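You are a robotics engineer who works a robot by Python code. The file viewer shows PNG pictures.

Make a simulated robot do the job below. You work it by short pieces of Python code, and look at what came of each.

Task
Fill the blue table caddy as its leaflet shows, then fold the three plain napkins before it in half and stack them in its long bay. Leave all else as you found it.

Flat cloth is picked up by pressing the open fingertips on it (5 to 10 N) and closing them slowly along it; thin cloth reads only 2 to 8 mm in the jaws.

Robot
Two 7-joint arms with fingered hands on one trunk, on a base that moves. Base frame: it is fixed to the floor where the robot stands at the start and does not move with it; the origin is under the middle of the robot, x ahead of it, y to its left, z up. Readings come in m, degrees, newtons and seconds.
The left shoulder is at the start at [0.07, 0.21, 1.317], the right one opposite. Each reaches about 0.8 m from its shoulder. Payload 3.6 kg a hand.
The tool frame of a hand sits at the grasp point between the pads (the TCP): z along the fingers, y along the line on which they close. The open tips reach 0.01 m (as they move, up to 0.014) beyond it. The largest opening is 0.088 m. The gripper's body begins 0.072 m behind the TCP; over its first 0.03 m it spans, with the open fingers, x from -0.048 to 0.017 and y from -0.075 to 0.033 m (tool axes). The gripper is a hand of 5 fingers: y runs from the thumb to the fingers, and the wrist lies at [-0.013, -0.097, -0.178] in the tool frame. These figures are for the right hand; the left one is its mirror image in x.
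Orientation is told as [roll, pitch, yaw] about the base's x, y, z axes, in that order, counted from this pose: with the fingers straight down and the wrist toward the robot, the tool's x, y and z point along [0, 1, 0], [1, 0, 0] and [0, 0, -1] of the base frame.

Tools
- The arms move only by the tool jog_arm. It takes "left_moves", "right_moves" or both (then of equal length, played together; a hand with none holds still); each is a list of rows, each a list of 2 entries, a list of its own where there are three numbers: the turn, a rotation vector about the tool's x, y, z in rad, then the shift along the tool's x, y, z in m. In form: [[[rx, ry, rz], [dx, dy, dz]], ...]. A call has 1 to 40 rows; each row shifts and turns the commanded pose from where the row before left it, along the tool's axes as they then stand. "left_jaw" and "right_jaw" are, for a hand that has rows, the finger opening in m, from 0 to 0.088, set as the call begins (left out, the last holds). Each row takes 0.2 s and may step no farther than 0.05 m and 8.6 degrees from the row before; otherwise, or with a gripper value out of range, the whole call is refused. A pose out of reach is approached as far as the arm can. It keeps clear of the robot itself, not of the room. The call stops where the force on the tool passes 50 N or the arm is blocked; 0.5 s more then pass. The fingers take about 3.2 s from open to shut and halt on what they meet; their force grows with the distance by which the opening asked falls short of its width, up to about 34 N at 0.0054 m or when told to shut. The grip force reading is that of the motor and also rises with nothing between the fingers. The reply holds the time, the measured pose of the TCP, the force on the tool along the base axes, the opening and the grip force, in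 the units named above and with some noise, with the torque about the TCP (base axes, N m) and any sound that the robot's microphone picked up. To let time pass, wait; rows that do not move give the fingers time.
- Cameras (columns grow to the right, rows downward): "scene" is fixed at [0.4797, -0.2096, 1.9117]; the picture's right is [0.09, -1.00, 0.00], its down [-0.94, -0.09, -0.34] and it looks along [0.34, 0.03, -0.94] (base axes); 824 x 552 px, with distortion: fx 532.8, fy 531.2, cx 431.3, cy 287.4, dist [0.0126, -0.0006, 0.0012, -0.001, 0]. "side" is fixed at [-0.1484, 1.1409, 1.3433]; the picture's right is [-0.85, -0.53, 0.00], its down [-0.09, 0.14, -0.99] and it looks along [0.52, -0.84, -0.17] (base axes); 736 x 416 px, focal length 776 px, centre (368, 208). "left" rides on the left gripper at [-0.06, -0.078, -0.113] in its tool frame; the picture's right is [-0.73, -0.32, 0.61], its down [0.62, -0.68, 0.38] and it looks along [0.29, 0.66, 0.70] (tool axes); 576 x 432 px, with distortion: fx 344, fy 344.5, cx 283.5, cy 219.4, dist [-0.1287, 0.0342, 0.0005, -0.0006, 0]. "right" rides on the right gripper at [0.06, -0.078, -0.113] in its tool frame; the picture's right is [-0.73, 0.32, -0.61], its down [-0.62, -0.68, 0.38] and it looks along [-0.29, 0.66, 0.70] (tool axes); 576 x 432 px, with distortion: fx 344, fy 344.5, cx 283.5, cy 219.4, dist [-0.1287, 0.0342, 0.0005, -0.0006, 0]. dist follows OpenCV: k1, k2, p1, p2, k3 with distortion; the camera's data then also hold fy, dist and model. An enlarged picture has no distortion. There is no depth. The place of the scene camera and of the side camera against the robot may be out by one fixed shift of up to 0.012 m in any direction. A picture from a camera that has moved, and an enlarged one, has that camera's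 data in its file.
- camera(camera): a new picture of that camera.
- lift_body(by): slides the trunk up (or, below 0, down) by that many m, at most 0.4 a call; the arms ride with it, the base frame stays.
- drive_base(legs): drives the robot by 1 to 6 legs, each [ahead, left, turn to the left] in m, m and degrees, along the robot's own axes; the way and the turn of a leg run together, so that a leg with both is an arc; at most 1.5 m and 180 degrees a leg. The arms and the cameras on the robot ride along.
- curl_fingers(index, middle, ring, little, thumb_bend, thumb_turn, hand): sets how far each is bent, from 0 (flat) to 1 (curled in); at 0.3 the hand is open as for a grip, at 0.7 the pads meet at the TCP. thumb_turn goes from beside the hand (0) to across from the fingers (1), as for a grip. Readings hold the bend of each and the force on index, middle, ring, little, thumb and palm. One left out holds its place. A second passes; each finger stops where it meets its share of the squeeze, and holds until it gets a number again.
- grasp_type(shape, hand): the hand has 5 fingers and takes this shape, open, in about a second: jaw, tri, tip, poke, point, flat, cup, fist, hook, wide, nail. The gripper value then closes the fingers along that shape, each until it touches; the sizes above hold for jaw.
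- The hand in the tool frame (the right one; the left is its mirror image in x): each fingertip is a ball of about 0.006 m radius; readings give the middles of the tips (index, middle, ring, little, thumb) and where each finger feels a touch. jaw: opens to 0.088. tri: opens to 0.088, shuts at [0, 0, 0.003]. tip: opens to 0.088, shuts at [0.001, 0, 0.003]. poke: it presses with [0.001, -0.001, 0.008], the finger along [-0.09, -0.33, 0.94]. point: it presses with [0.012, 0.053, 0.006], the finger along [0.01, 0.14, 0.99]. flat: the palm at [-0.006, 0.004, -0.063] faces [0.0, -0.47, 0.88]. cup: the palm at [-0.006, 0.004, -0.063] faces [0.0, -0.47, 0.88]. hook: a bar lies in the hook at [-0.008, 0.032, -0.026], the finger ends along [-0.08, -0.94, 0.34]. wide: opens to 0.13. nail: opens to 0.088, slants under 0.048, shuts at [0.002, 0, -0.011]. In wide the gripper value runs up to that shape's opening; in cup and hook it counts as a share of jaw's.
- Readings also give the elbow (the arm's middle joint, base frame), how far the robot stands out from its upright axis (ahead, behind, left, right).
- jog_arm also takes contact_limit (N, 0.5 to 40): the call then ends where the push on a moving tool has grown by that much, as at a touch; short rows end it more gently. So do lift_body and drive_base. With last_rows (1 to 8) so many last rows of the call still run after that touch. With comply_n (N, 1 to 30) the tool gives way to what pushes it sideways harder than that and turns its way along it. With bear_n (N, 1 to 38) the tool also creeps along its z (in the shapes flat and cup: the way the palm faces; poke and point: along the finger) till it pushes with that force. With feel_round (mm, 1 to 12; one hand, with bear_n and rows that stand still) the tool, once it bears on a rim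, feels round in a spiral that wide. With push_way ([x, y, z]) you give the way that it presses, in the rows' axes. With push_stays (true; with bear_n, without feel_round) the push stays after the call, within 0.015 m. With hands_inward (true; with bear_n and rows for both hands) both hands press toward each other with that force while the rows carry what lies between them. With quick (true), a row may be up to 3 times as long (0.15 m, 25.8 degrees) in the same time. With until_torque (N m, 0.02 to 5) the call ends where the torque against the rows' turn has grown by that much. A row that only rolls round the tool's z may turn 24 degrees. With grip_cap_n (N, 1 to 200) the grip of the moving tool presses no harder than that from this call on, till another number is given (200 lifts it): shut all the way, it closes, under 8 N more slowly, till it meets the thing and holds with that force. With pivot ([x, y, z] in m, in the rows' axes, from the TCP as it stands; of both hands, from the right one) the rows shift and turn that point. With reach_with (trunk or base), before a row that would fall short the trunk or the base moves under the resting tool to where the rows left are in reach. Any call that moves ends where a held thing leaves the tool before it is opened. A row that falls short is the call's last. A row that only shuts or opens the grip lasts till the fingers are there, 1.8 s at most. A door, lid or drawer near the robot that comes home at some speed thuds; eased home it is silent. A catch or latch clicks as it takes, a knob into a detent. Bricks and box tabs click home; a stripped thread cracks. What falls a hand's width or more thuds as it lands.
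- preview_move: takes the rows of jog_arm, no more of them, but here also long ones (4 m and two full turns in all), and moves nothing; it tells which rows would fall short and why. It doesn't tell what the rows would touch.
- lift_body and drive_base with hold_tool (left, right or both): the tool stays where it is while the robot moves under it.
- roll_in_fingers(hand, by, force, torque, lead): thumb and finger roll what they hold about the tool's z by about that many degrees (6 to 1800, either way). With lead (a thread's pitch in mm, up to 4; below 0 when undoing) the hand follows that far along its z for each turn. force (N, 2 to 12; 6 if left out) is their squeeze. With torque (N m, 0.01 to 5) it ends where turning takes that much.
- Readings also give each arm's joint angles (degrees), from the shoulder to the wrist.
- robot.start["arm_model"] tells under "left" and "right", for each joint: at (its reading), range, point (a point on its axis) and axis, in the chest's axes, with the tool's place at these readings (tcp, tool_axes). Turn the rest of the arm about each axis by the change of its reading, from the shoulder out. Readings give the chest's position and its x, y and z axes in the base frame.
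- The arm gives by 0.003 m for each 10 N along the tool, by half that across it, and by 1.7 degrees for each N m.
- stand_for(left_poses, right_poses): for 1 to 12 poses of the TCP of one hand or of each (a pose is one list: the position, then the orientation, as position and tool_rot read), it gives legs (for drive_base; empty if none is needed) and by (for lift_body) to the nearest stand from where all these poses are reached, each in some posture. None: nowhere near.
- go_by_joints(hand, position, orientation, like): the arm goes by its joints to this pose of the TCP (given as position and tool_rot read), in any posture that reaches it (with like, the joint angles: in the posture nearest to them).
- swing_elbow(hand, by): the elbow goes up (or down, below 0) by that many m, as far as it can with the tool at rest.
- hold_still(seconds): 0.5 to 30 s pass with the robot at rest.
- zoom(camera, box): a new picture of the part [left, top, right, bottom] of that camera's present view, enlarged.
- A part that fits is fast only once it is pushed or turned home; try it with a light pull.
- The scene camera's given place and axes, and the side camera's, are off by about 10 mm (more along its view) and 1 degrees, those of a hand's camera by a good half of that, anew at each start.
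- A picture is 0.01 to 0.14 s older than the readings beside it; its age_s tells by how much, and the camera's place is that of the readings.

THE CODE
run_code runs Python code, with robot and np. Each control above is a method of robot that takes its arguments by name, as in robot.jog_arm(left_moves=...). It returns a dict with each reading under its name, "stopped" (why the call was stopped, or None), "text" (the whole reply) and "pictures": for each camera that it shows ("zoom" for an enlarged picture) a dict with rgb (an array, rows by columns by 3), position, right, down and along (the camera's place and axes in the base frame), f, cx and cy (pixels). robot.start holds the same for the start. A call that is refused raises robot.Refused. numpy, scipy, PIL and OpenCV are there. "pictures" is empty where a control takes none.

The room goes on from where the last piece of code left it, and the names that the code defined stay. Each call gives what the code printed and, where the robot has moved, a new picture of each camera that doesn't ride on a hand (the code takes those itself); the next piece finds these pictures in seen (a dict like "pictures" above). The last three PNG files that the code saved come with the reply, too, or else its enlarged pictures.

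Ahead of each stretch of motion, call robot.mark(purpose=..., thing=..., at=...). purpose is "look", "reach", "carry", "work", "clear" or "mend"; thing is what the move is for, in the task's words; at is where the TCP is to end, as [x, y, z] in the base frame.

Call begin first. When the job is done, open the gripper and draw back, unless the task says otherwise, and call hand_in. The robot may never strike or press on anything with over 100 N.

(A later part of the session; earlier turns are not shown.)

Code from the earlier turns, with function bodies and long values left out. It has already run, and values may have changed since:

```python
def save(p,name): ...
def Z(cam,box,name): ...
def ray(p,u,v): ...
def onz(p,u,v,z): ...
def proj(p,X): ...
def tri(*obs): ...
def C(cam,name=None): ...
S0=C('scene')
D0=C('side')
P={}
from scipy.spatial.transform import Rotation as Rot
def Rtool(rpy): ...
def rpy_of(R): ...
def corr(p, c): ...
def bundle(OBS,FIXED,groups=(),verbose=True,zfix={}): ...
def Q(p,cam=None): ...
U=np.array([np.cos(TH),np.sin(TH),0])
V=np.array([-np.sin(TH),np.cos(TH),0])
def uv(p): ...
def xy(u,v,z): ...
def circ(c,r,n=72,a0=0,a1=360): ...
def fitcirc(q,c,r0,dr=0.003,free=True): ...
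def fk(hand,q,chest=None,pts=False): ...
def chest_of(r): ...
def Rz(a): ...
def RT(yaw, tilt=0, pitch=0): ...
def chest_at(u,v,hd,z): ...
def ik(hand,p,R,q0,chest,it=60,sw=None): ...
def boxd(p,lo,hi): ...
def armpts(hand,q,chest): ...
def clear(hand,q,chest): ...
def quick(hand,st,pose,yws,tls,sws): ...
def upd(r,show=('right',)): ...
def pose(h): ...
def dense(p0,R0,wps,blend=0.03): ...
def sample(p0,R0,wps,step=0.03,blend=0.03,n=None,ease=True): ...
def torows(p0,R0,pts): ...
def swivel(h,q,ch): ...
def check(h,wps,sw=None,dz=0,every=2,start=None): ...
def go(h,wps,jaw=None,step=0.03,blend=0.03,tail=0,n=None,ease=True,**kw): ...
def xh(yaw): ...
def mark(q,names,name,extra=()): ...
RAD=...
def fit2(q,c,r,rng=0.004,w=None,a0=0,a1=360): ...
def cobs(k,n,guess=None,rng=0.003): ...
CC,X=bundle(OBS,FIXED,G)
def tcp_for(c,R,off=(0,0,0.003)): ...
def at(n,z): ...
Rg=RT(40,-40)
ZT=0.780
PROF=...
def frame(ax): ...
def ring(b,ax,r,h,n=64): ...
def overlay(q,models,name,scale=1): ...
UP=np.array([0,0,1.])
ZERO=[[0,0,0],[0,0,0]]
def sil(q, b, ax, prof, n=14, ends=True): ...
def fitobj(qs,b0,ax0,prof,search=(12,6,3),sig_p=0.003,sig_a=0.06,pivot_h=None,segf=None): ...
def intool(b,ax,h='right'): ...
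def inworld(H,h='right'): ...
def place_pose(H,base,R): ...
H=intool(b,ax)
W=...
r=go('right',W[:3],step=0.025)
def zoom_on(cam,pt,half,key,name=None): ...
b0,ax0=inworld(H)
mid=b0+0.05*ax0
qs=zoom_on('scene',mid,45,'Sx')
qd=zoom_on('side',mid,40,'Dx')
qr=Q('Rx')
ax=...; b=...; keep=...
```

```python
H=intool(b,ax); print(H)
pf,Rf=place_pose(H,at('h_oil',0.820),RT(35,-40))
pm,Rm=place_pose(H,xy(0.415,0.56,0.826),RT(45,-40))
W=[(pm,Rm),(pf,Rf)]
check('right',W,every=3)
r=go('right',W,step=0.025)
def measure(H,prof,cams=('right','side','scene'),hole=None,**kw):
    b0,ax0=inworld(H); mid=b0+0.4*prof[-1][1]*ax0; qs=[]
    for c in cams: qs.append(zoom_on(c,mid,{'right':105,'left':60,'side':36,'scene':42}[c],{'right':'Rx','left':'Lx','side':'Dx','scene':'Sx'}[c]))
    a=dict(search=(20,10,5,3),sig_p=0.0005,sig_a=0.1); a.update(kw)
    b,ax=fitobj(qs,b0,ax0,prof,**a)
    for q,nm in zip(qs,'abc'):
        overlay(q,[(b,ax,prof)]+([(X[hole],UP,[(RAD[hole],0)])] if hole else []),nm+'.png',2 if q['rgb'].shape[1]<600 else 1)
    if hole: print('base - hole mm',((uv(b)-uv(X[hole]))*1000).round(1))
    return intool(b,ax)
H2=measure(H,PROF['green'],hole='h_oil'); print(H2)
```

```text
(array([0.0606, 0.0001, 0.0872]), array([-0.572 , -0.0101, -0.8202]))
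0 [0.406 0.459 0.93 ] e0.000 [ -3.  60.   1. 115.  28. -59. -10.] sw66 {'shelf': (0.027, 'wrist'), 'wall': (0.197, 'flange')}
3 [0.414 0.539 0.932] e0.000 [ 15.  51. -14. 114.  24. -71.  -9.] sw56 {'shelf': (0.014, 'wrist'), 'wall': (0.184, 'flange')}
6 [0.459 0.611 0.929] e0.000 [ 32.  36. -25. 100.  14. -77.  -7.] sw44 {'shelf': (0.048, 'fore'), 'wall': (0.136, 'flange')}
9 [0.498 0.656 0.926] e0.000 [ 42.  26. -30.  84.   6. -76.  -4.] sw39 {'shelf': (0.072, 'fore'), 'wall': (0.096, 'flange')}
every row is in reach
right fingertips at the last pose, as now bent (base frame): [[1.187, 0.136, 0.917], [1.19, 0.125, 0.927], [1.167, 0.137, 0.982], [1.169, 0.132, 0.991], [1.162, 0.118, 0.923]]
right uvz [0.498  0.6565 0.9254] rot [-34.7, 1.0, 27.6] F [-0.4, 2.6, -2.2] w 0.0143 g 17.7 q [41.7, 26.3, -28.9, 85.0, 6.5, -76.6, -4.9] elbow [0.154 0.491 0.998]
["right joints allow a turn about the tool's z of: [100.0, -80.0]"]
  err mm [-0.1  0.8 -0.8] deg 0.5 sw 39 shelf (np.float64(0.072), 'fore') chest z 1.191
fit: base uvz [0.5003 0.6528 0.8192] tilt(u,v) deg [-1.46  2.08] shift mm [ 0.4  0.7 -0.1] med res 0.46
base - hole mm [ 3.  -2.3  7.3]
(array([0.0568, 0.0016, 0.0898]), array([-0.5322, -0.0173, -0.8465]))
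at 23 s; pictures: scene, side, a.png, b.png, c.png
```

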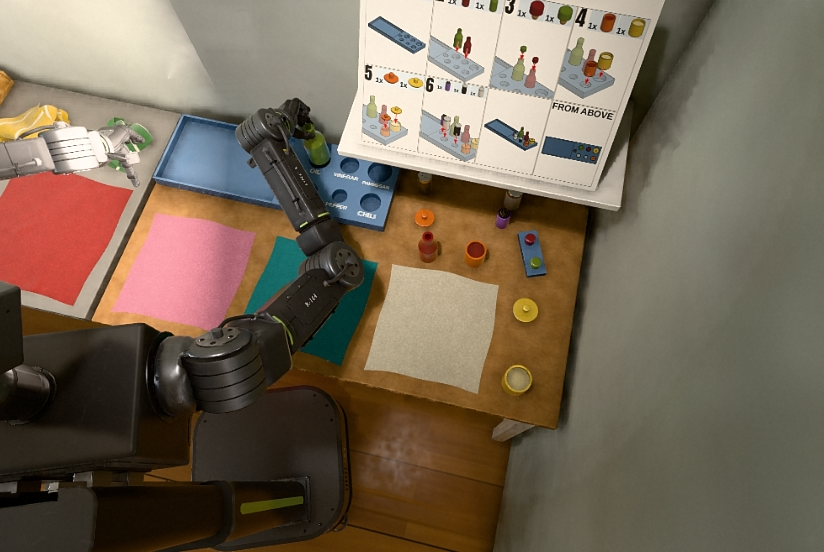

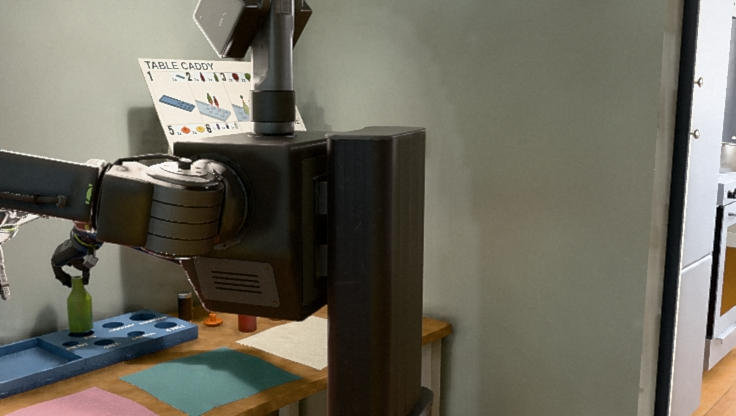

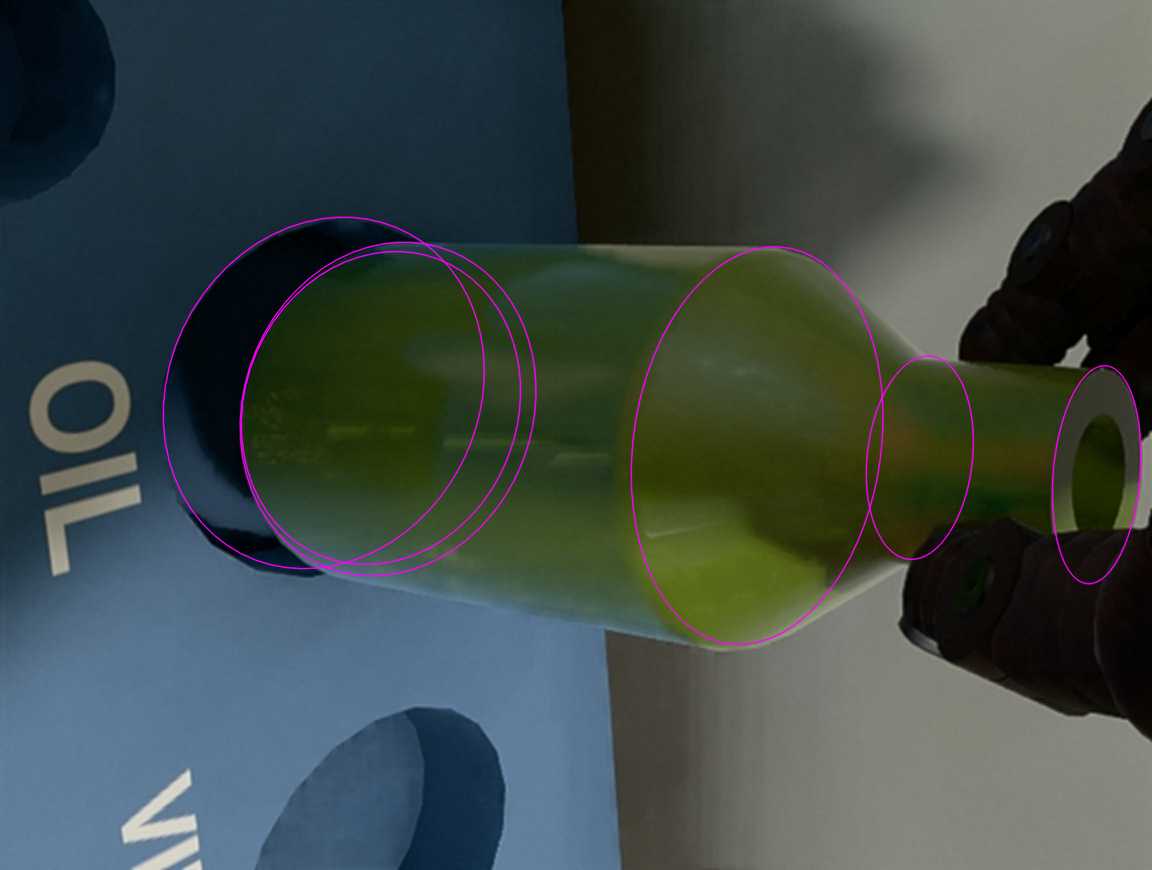

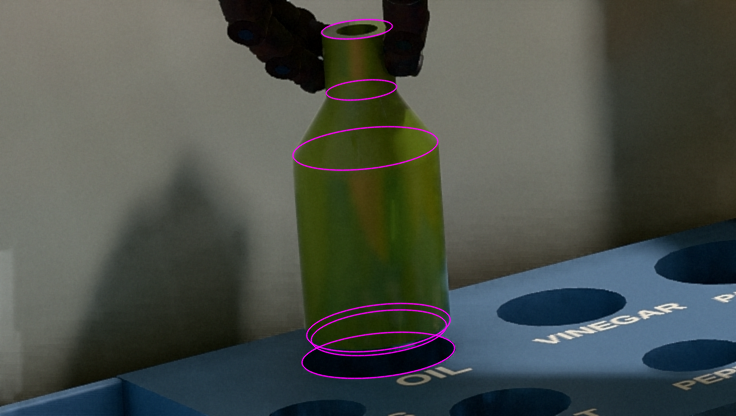

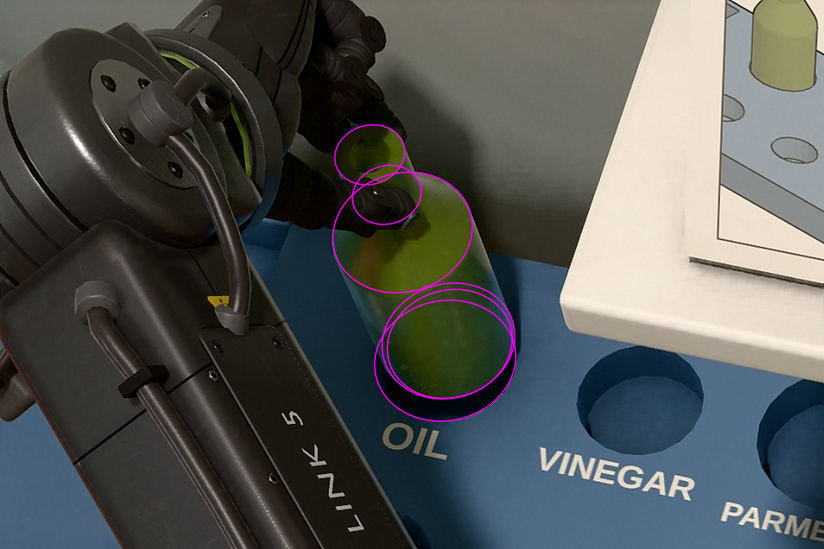

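```python
p,R=pose('right'); bw,aw=inworld(H2)
d=X['h_oil']-bw; d[2]=0; d+=(-0.8*U+1.5*V)*1e-3
neck=bw+0.105*aw; dn=X['h_oil']-neck; dn[2]=0
print(d,dn)
W=[(p+d+[0,0,-0.003],R),(p+d+[0,0,-0.016],R),(p+0.5*(d+dn)+[0,0,-0.028],R),(p+0.5*(d+dn)+[0,0,-0.037],R)]
r=go('right',W,step=0.005,blend=0.003,ease=False,contact_limit=6)
print(uv(inworld(H2)[0]))
H3=measure(H2,PROF['green'],hole='h_oil')
```

```text
[-0.0032  0.0043  0.    ] [-0.0005 -0.0014  0.    ]
STOPPED: stopped in row 9 (right hand): the force on the tool changed by as much as was asked; the commanded pose now lies on the row's line, as far along as the tool got
right uvz [0.4968 0.657  0.8972] rot [-34.7, 0.8, 27.6] F [0.4, 3.0, 0.1] w 0.014 g 18.0 q [39.3, 25.8, -29.5, 83.1, 4.8, -72.8, -3.4] elbow [0.146 0.491 0.989]
["right joints allow a turn about the tool's z of: [100.0, -80.0]", "stopped in row 9 (right hand): the force on the tool changed by as much as was asked; the commanded pose now lies on the row's line, as far along as the tool got"]
  err mm [ 0.7 -0.7  8.8] deg 0.2 sw 39 shelf (np.float64(0.087), 'fore') chest z 1.1909
[0.4994 0.6535 0.791 ]
fit: base uvz [0.4971 0.6545 0.7917] tilt(u,v) deg [0.28 0.87] shift mm [ 1.1 -1.1  0.8] med res 0.67
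base - hole mm [ -0.3  -0.6 -20.2]
at 25 s; pictures: scene, side, a.png, b.png, c.png
```

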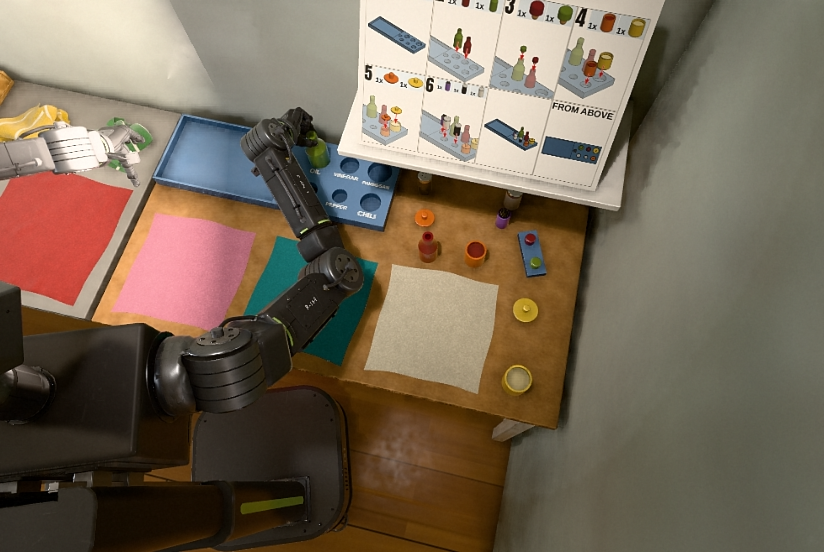

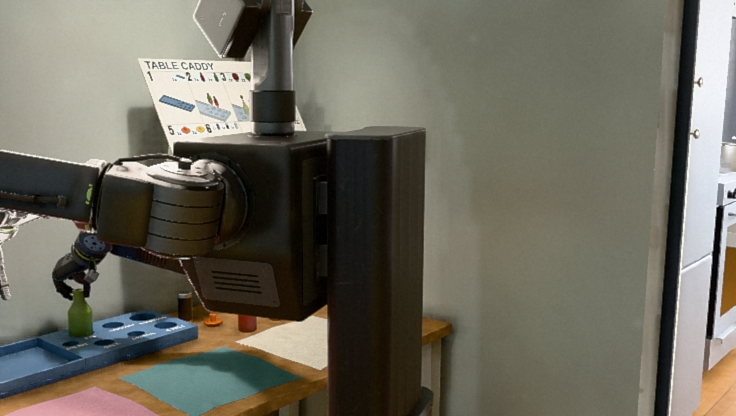

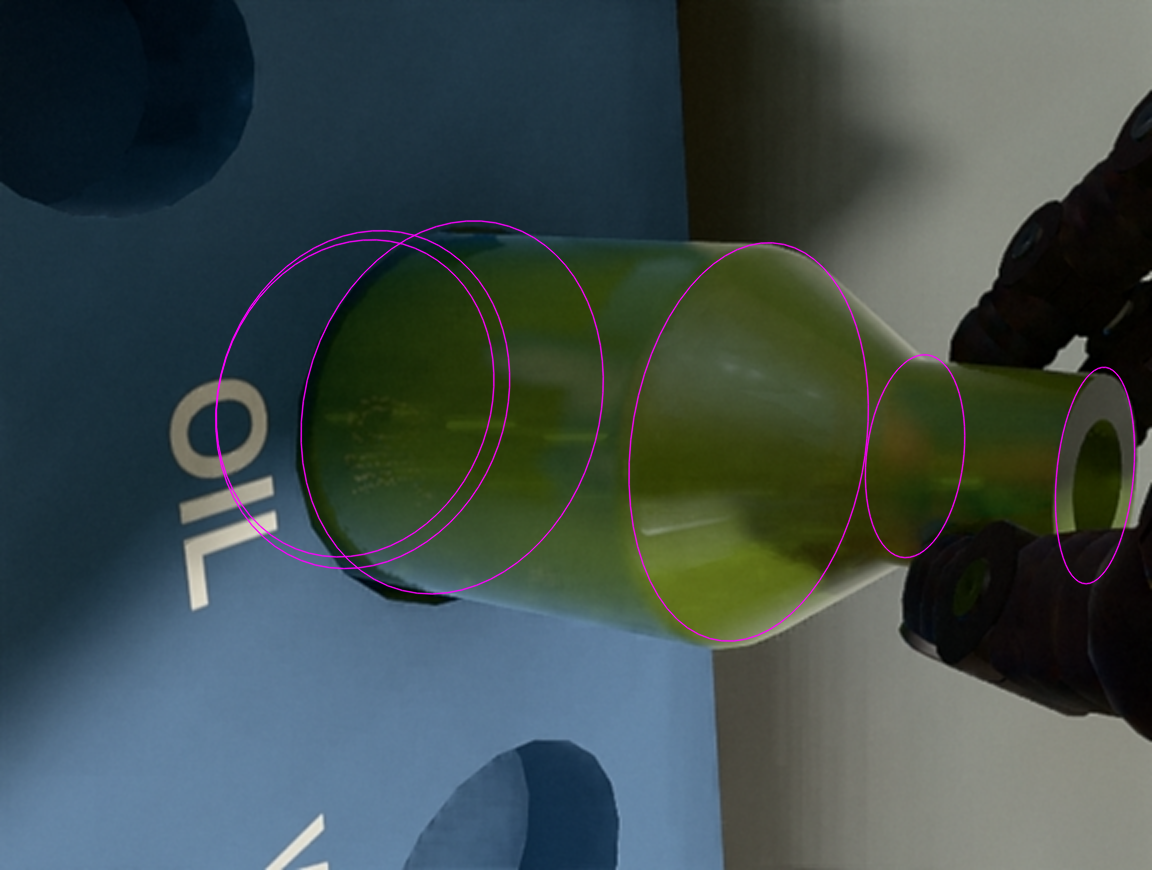

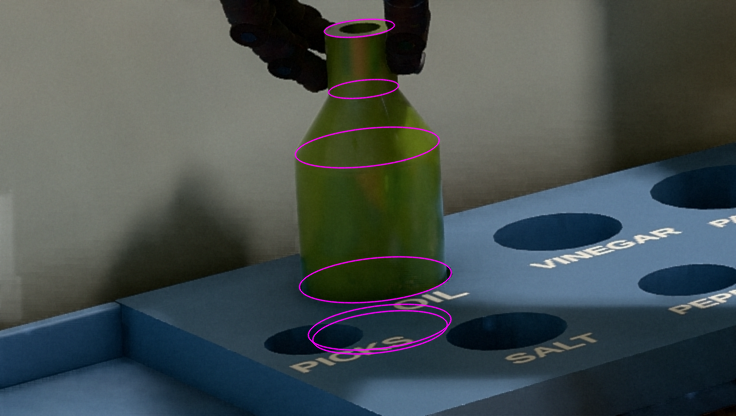

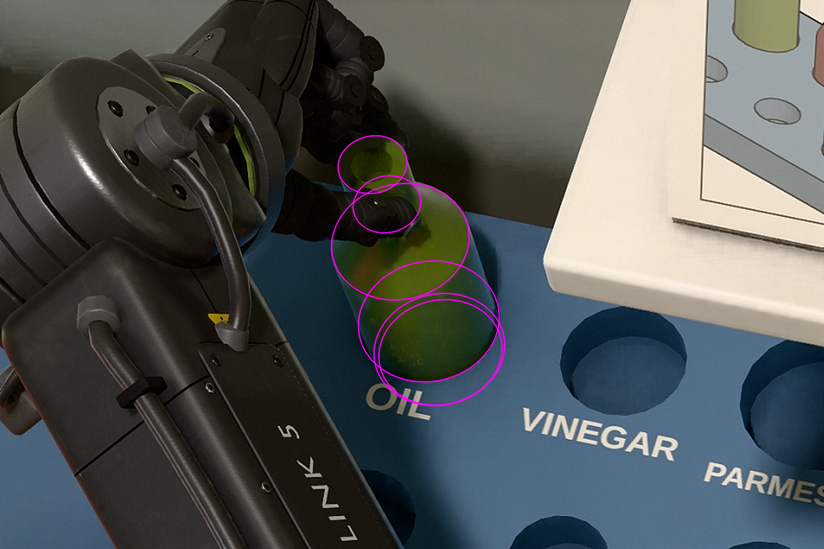

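```python
robot.mark(purpose='clear',thing='green oil bottle',at=(pose('right')[0]+[0,0,0.035]).tolist())
r=upd(robot.jog_arm(right_moves=[ZERO],right_jaw=0.046))
p,R=pose('right')
Rr=RT(25,-30); g=tcp_for(at('red_top',0.8705),Rr)
W=[(p+0.012*xh(35)+[0,0,0.036],R),(xy(0.42,0.62,0.932),RT(40,-35)),(xy(0.31,0.46,0.905),RT(35,-30)),(g+0.04*xh(25)+[0,0,0.01],Rr),(g,Rr)]
check('right',W)
```

```text
right uvz [0.496  0.6576 0.8971] rot [-34.7, 0.9, 27.7] F [-0.2, 2.9, -0.3] w 0.0455 g 0.0 q [39.3, 25.7, -29.5, 83.1, 4.8, -72.8, -3.4] elbow [0.146 0.491 0.988]
["right joints allow a turn about the tool's z of: [100.0, -80.0]"]
0 [0.494 0.66  0.905] e0.000 [ 40.  26. -30.  83.   5. -74.  -4.] sw39 {'shelf': (0.086, 'fore'), 'wall': (0.099, 'flange')}
2 [0.472 0.656 0.933] e0.000 [ 38.  28. -28.  93.   7. -80.  -4.] sw39 {'shelf': (0.076, 'fore'), 'wall': (0.122, 'flange')}
4 [0.424 0.622 0.932] e0.002 [ 29.  37. -25. 108.  12. -81.  -3.] sw45 {'shelf': (0.071, 'fore'), 'wall': (0.171, 'flange')}
6 [0.39  0.576 0.925] e0.000 [ 18.  45. -19. 117.  16. -80.   0.] sw51 {'shelf': (0.056, 'wrist'), 'wall': (0.205, 'flange')}
8 [0.357 0.528 0.917] e0.000 [  4.  53.  -9. 124.  20. -76.   5.] sw59 {'shelf': (0.059, 'flange'), 'wall': (0.235, 'flange')}
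10 [0.324 0.481 0.909] e0.000 [-17.  59.   7. 129.  24. -69.   8.] sw68 {'shelf': (0.081, 'flange'), 'wall': (0.226, 'elbow')}
12 [0.309 0.428 0.896] e0.000 [-32.  57.  21. 129.  24. -64.   7.] sw71 {'shelf': (0.099, 'flange'), 'wall': (0.214, 'elbow')}
14 [0.312 0.373 0.88 ] e0.000 [-37.  54.  27. 123.  25. -60.   5.] sw71 {'shelf': (0.107, 'wrist'), 'wall': (0.214, 'elbow')}
16 [0.324 0.347 0.873] e0.000 [-37.  55.  29. 117.  28. -55.   2.] sw73 {'shelf': (0.1, 'wrist'), 'wall': (0.211, 'elbow')}
every row is in reach
right fingertips at the last pose, as now bent (base frame): [[0.988, -0.144, 0.867], [0.992, -0.156, 0.873], [0.953, -0.153, 0.925], [0.954, -0.157, 0.934], [0.933, -0.166, 0.871]]
at 27 s; pictures: scene, side
```

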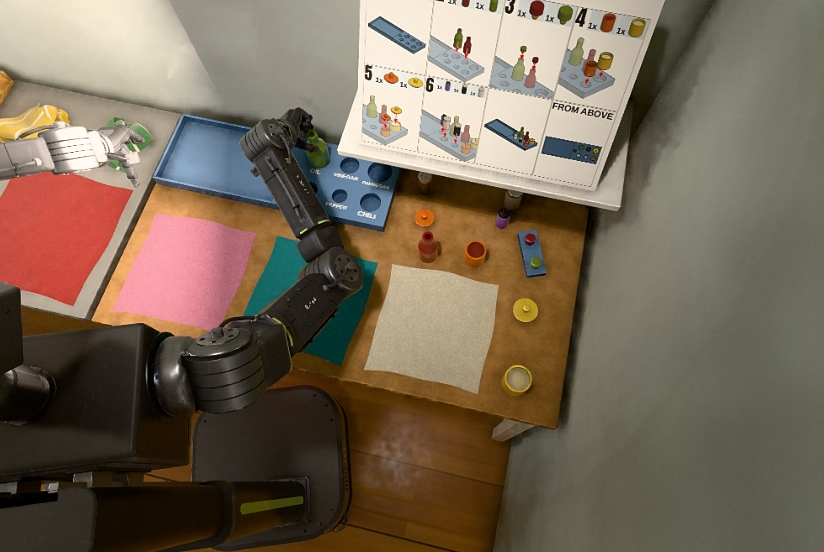

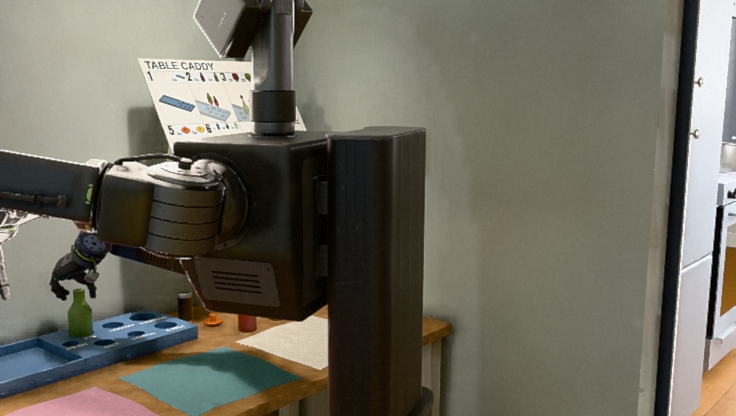

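```python
PN={}
def neckprof(n): return [(PROF[n][2][0],0.024),(PROF[n][2][0],0.0245)]+PROF[n][2:]
def silb(q,b,ax,prof):
    s=sil(q,b,ax,prof); return s[:-2]+s[-1:]
def measure_standing(n,hole,cams=('right','side','scene'),z0=0.792):
    b0=at(hole,z0); qs=[zoom_on(c,b0+[0,0,0.065],{'right':90,'side':36,'scene':42}[c],{'right':'Rx','side':'Dx','scene':'Sx'}[c]) for c in cams]
    pr=neckprof(n); out=[]
    b,ax=fitobj(qs,b0,UP,pr,search=(10,5,3),sig_p=0.002,sig_a=0.0002,segf=silb)
    for q,nm in zip(qs,'abc'): overlay(q,[(b,ax,pr)],nm+'.png',2 if q['rgb'].shape[1]<600 else 1)
    return b,qs
bg,qs_g=measure_standing('green','h_oil')
W=[(p+0.012*xh(35)+[0,0,0.036],RT(40,-35)),(xy(0.42,0.62,0.932),RT(50,-35)),(xy(0.31,0.46,0.905),RT(40,-30)),(g+0.04*xh(25)+[0,0,0.01],Rr),(g,Rr)]
robot.mark(purpose='reach',thing='red vinegar bottle',at=g.tolist())
r=go('right',W)
P['Ra']=Z('right',[70,150,350,360],'a.png')
overlay(Q('Ra'),[(at('red_top',ZT),UP,PROF['red'])],'d.png',2)
```

```text
fit: base uvz [0.4983 0.6552 0.7917] tilt(u,v) deg [0. 0.] shift mm [ 0.9 -0.1 -0.3] med res 0.69
right uvz [0.3228 0.3475 0.8732] rot [-30.1, -0.3, 17.0] F [-0.1, 2.4, -0.8] w 0.0457 g 0.1 q [-34.6, 50.8, 29.2, 118.0, 27.6, -57.0, -1.8] elbow [-0.075  0.276  1.026]
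["right joints allow a turn about the tool's z of: [260.0, -180.0]"]
  err mm [-1.3  0.1  0.1] deg 0.4 sw 68 shelf (np.float64(0.103), 'wrist') chest z 1.191
at 31 s; pictures: scene, side, c.png, a.png, d.png
```

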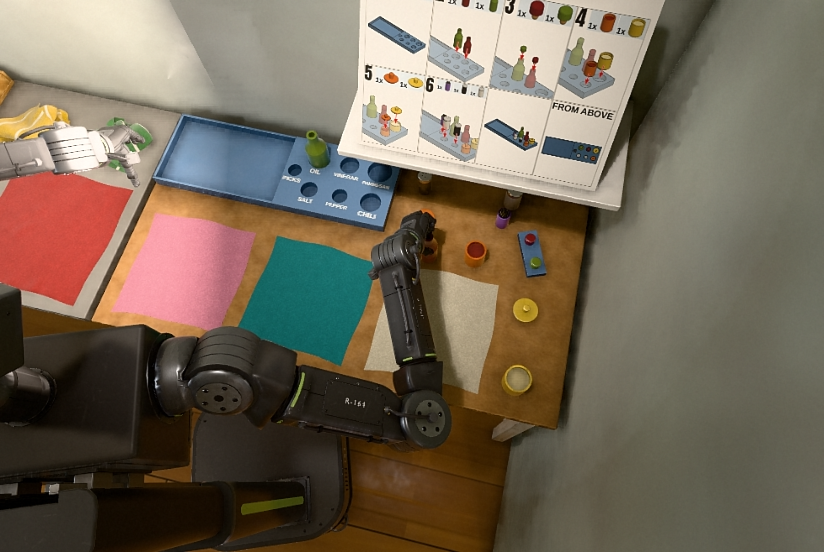

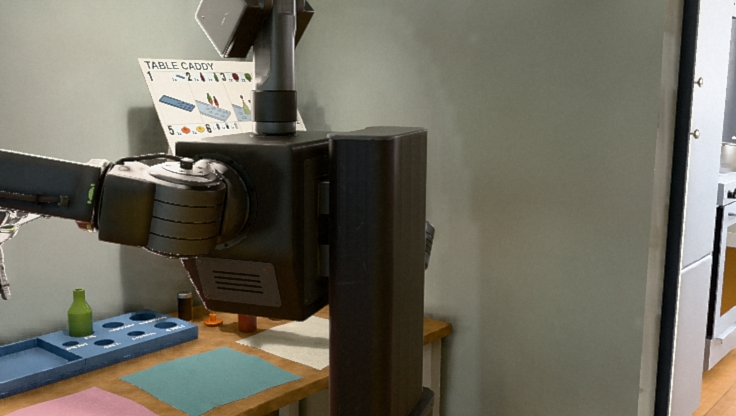

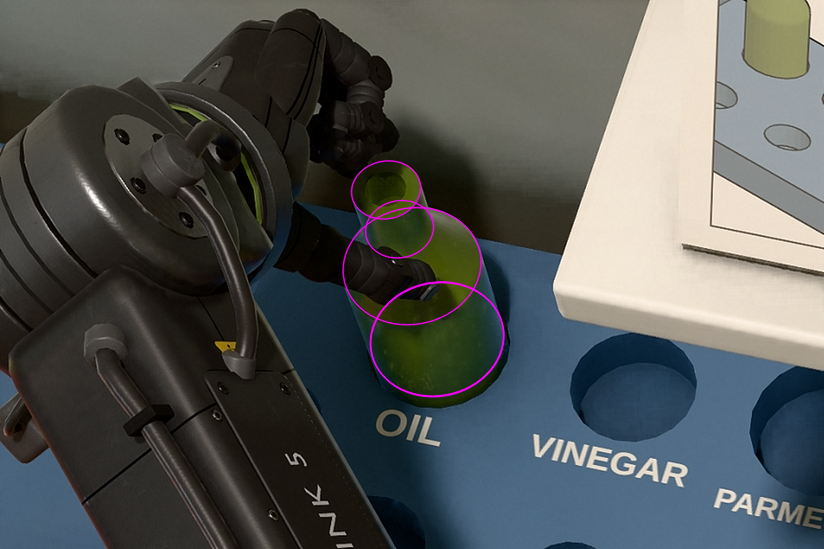

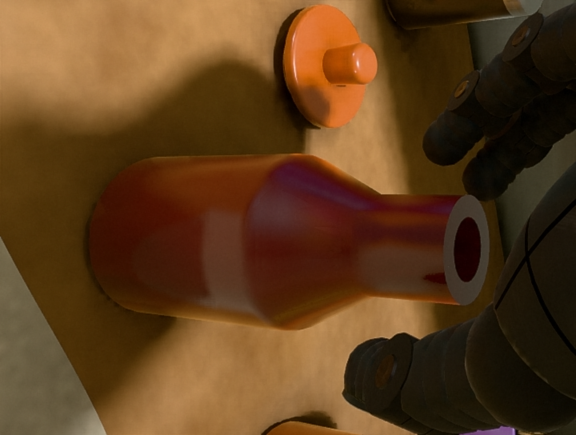

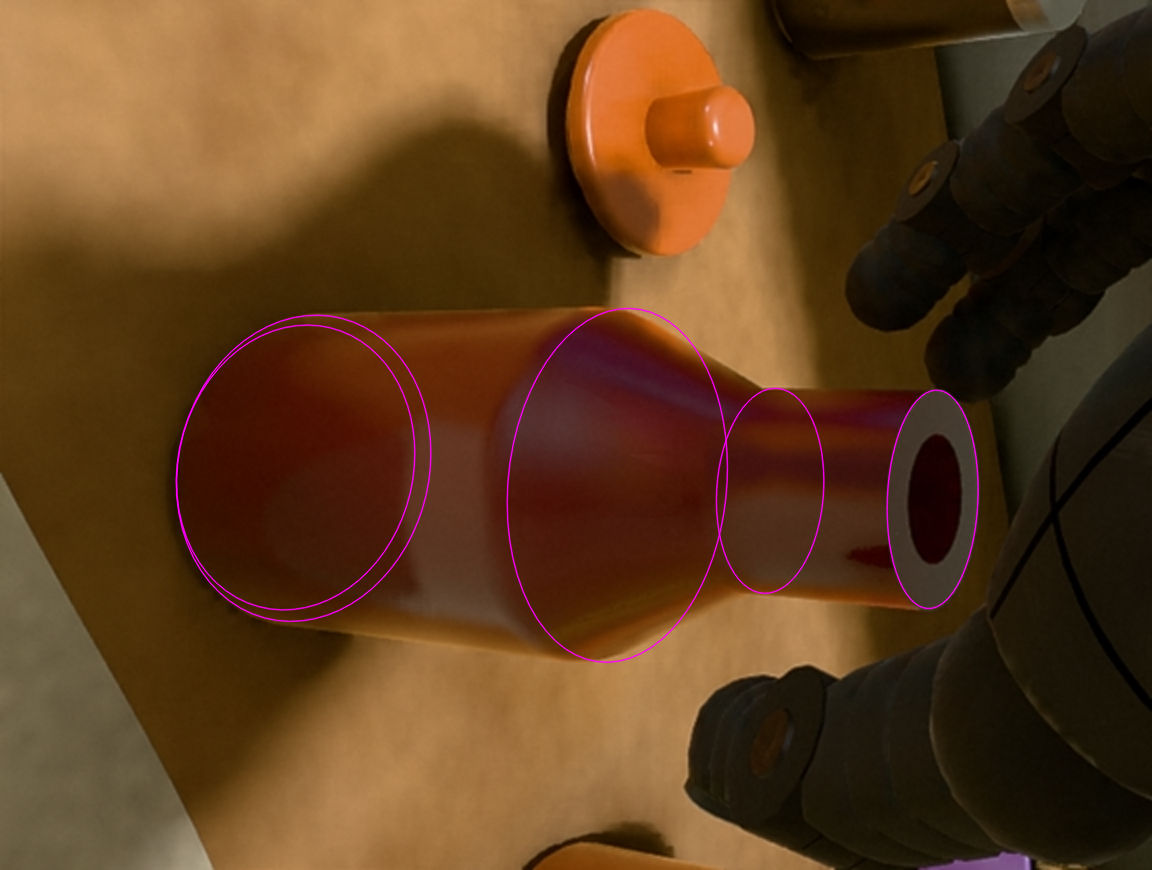

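```python
PROF['red']=[(0.0203,0),(0.0217,0.002),(0.0217,0.056),(0.0119,0.078),(0.0119,0.100)]
r=upd(robot.jog_arm(right_moves=[ZERO],right_jaw=0.0,grip_cap_n=11)); print(r['right_fingertips'],r['right_finger forces'])
P['Rb']=Z('right',[70,150,350,360],'a.png')
b,ax=fitobj(Q('Rb'),at('red_top',ZT),UP,PROF['red'],sig_p=0.0002,sig_a=0.0005); H=intool(b,ax)
p,R=pose('right')
pf,Rf=place_pose(H,at('h_vin',0.821),RT(25,-30))
W=[(p+[0,0,0.03]+0.01*V,R),(xy(0.35,0.45,0.918),RT(40,-30)),(xy(0.41,0.555,0.918),RT(40,-30)),(pf,Rf)]
check('right',W)
```

```text
right uvz [0.3231 0.3473 0.873 ] rot [-30.1, -0.3, 16.9] F [0.1, 2.8, -0.9] w 0.0185 g 7.7 q [-34.6, 50.8, 29.2, 118.0, 27.5, -57.0, -1.8] elbow [-0.075  0.276  1.026]
["right joints allow a turn about the tool's z of: [260.0, -180.0]"]
[[0.007, 0.0139, 0.003], [-0.0077, 0.0131, 0.0037], [-0.0214, -0.0061, -0.0516], [-0.0312, -0.0069, -0.0559], [0.0003, -0.0168, 0.0024]] [2.9, 4.2, 0.0, 0.1, 6.8, 0.0]
fit: base uvz [0.3233 0.3466 0.7804] tilt(u,v) deg [ 0.11 -0.86] shift mm [-1.3 -0.6  0.4] med res 0.37
0 [0.323 0.35  0.881] e0.000 [-34.  52.  29. 118.  28. -58.  -1.] sw68 {'shelf': (0.098, 'wrist'), 'wall': (0.219, 'elbow')}
2 [0.33  0.381 0.907] e0.000 [-31.  55.  28. 122.  31. -62.  -1.] sw68 {'shelf': (0.077, 'flange'), 'wall': (0.214, 'elbow')}
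4 [0.346 0.435 0.916] e0.000 [-24.  62.  18. 123.  34. -61.  -1.] sw71 {'shelf': (0.06, 'flange'), 'wall': (0.212, 'elbow')}
6 [0.371 0.486 0.918] e0.000 [ -3.  64.  -3. 120.  32. -63.   4.] sw71 {'shelf': (0.043, 'wrist'), 'wall': (0.22, 'flange')}
8 [0.399 0.535 0.918] e0.000 [ 15.  55. -17. 114.  27. -70.   2.] sw61 {'shelf': (0.019, 'wrist'), 'wall': (0.191, 'flange')}
10 [0.443 0.565 0.916] e0.000 [ 28.  45. -24. 103.  20. -75.   2.] sw52 {'shelf': (0.018, 'wrist'), 'wall': (0.147, 'flange')}
12 [0.489 0.58  0.914] e0.000 [ 37.  36. -28.  89.  12. -76.   4.] sw46 {'shelf': (0.031, 'fore'), 'wall': (0.099, 'flange')}
13 [0.497 0.582 0.914] e0.000 [ 39.  35. -28.  86.  11. -76.   4.] sw45 {'shelf': (0.033, 'fore'), 'wall': (0.091, 'flange')}
every row is in reach
right fingertips at the last pose, as now bent (base frame): [[1.177, 0.062, 0.906], [1.18, 0.049, 0.913], [1.157, 0.06, 0.967], [1.157, 0.055, 0.977], [1.149, 0.047, 0.911]]
at 33 s; pictures: scene, side, a.png
```

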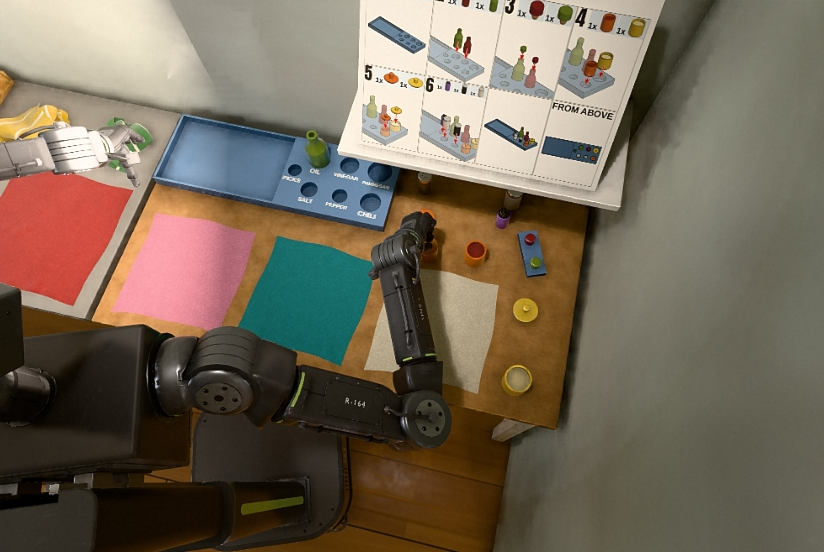

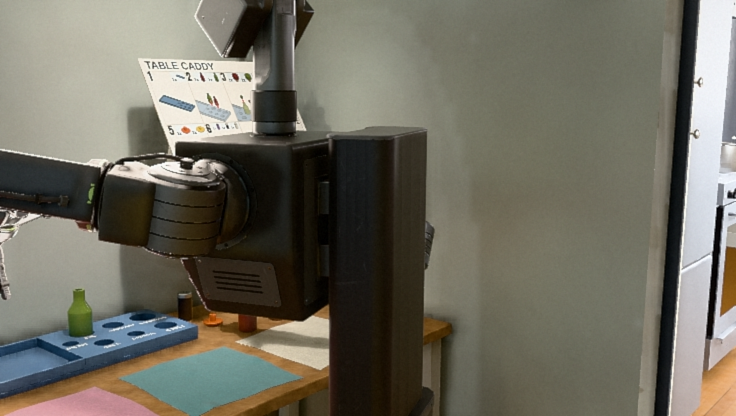

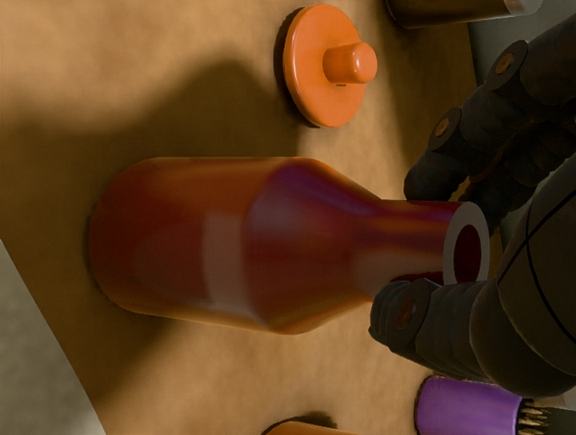

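```python
robot.mark(purpose='carry',thing='red vinegar bottle',at=(pf+[0,0,-0.029]).tolist())
W=[(p+[0,0,0.03]+0.01*V,R),(xy(0.35,0.45,0.918),RT(40,-30)),(xy(0.40,0.565,0.918),RT(42,-30)),(pf,Rf)]
r=go('right',W,step=0.028); print(r['right_fingertips'],r['right_finger forces'])
H2=measure(H,PROF['red'],hole='h_vin',search=(30,20,10,5,3)); print(H,H2)
```

```text
right uvz [0.4961 0.5829 0.9126] rot [-31.0, 0.3, 17.4] F [-0.6, 2.4, -1.9] w 0.017 g 11.0 q [37.9, 34.2, -26.3, 86.9, 9.9, -77.0, 3.2] elbow [0.144 0.445 1.001]
["right joints allow a turn about the tool's z of: [100.0, -80.0]"]
  err mm [-0.8  0.8 -1. ] deg 0.4 sw 44 shelf (np.float64(0.036), 'fore') chest z 1.191
[[0.0076, 0.0129, 0.003], [-0.0071, 0.0136, 0.0033], [-0.0207, -0.0038, -0.055], [-0.031, -0.0045, -0.0604], [0.0001, -0.016, 0.0014]] [3.8, 6.8, 0.0, 0.0, 10.4, 0.1]
fit: base uvz [0.4985 0.5726 0.8204] tilt(u,v) deg [0.07 4.69] shift mm [ 2.  -1.2  0.1] med res 0.49
base - hole mm [ 1.2 -7.5  8.4]
(array([ 0.0458, -0.0006,  0.0805]), array([-0.514 ,  0.0007, -0.8578])) (array([ 0.0386, -0.0017,  0.0844]), array([-0.4503,  0.0306, -0.8923]))
at 37 s; pictures: scene, side, a.png, b.png, c.png
```

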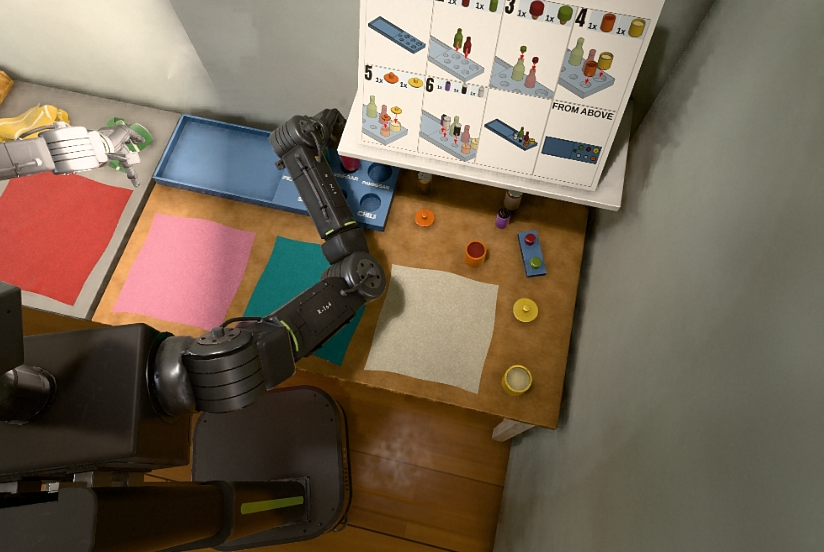

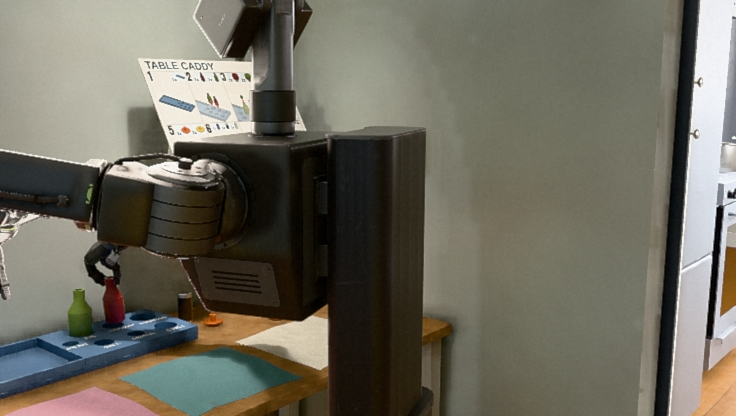

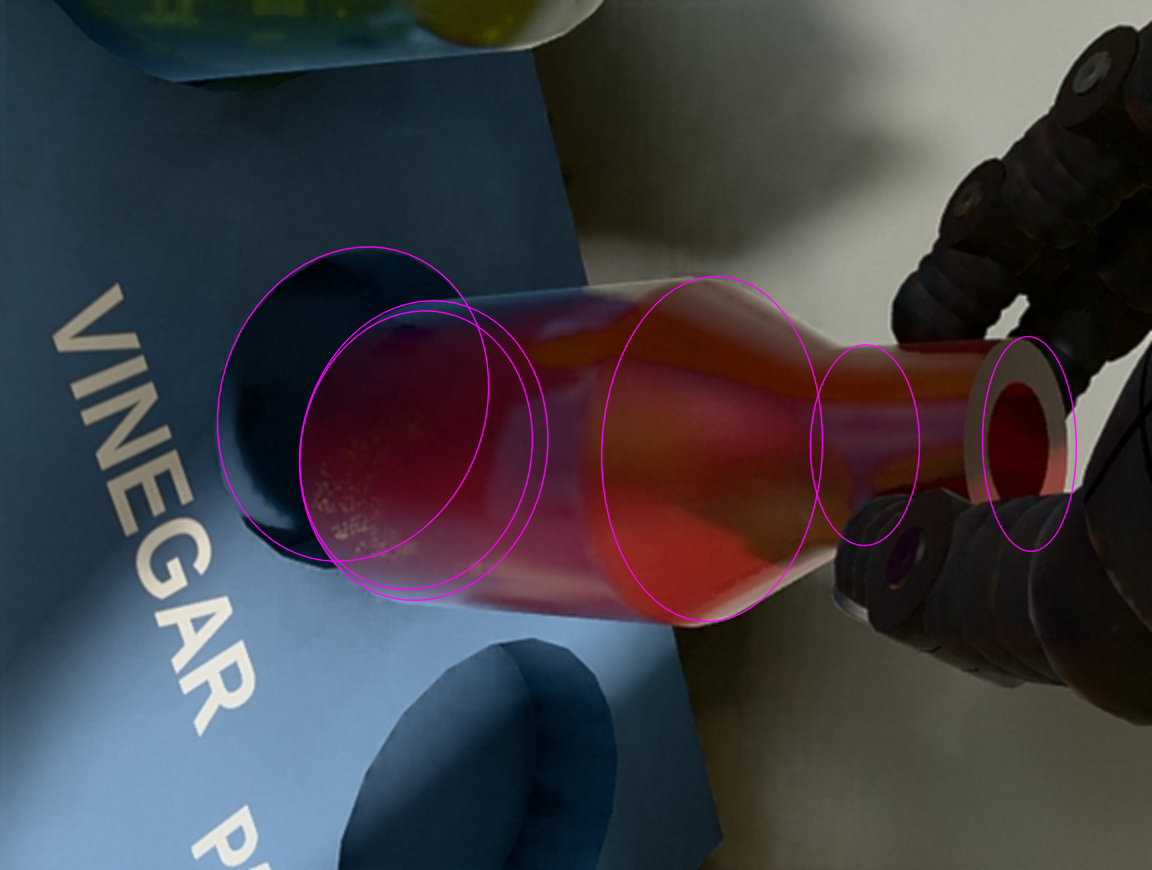

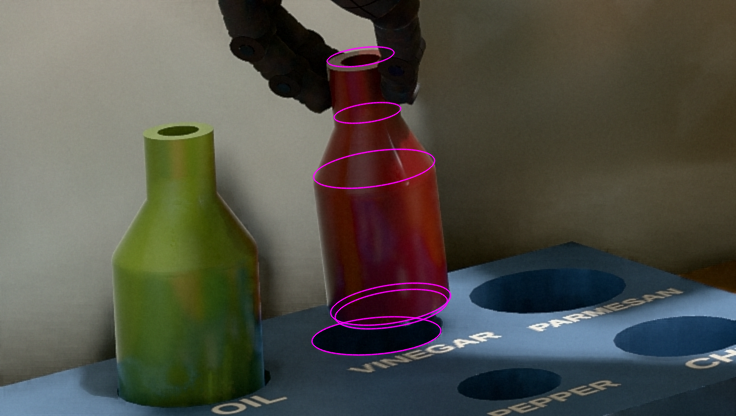

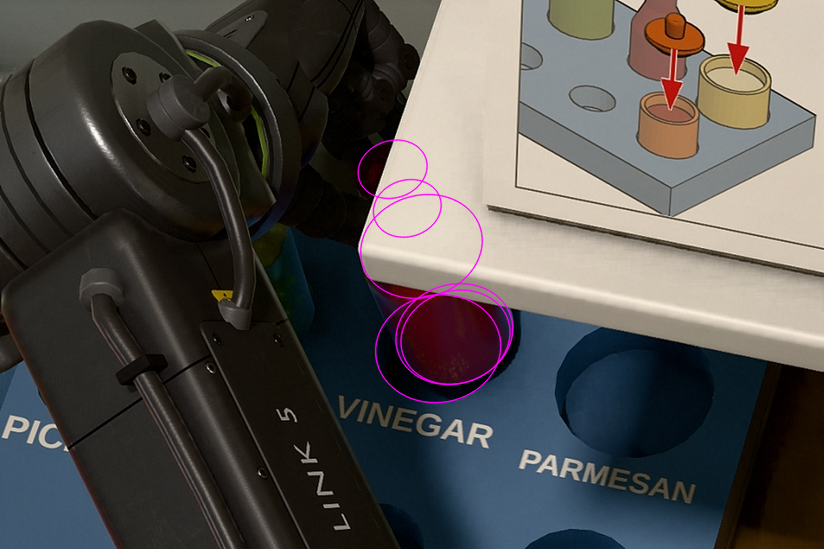

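```python
def local(q,holes):
    ds=[]
    for n in holes:
        c=X[n]; d=np.array(q['position'])-c; a=np.degrees(np.arctan2(d[1],d[0]))
        f,rr,sc=fit2(q,c,RAD[n],0.002,a0=a-85,a1=a+85); ds.append(f-c); print(n,((uv(f)-uv(c))*1000).round(1),'r',round(rr,4),round(sc,2))
    return ds
local(Q('Rx'),['h_vin']);local(Q('Dx'),['h_vin','h_parm','h_pep'])
b0,ax0=inworld(H2)
for dz in (-0.0015,):
  for dd in (0,-0.002):
    b,ax=fitobj([Q('Rx'),Q('Dx')],b0+[0,0,dz]+dd*U,ax0,PROF['red'],search=(8,5,3),sig_p=0.002,sig_a=0.1)
overlay(Q('Rx'),[(b,ax,PROF['red'])],'a.png',2);overlay(Q('Dx'),[(b,ax,PROF['red'])],'b.png');overlay(Q('Sx'),[(b,ax,PROF['red'][:2])],'c.png')
print(uv(b+0.09*ax),uv(pose('right')[0]+pose('right')[1]@[0,-0.0005,0.003]))
```

```text
h_vin [-0.4 -0.7  0. ] r 0.0233 1.83
h_vin [ 0.1 -0.1  0. ] r 0.0231 2.51
h_parm [ 0.3 -0.3  0. ] r 0.0292 2.54
h_pep [-0.1  0.   0. ] r 0.0181 2.14
fit: base uvz [0.4994 0.5719 0.8195] tilt(u,v) deg [-1.28  5.41] shift mm [-1.1  0.6  0.5] med res 0.55
fit: base uvz [0.4993 0.5721 0.8199] tilt(u,v) deg [-1.55  5.47] shift mm [0.3 0.7 0.8] med res 0.58
[0.4968 0.5807 0.9094] [0.4963 0.5813 0.91  ]
at 37 s; pictures: a.png, b.png, c.png
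```

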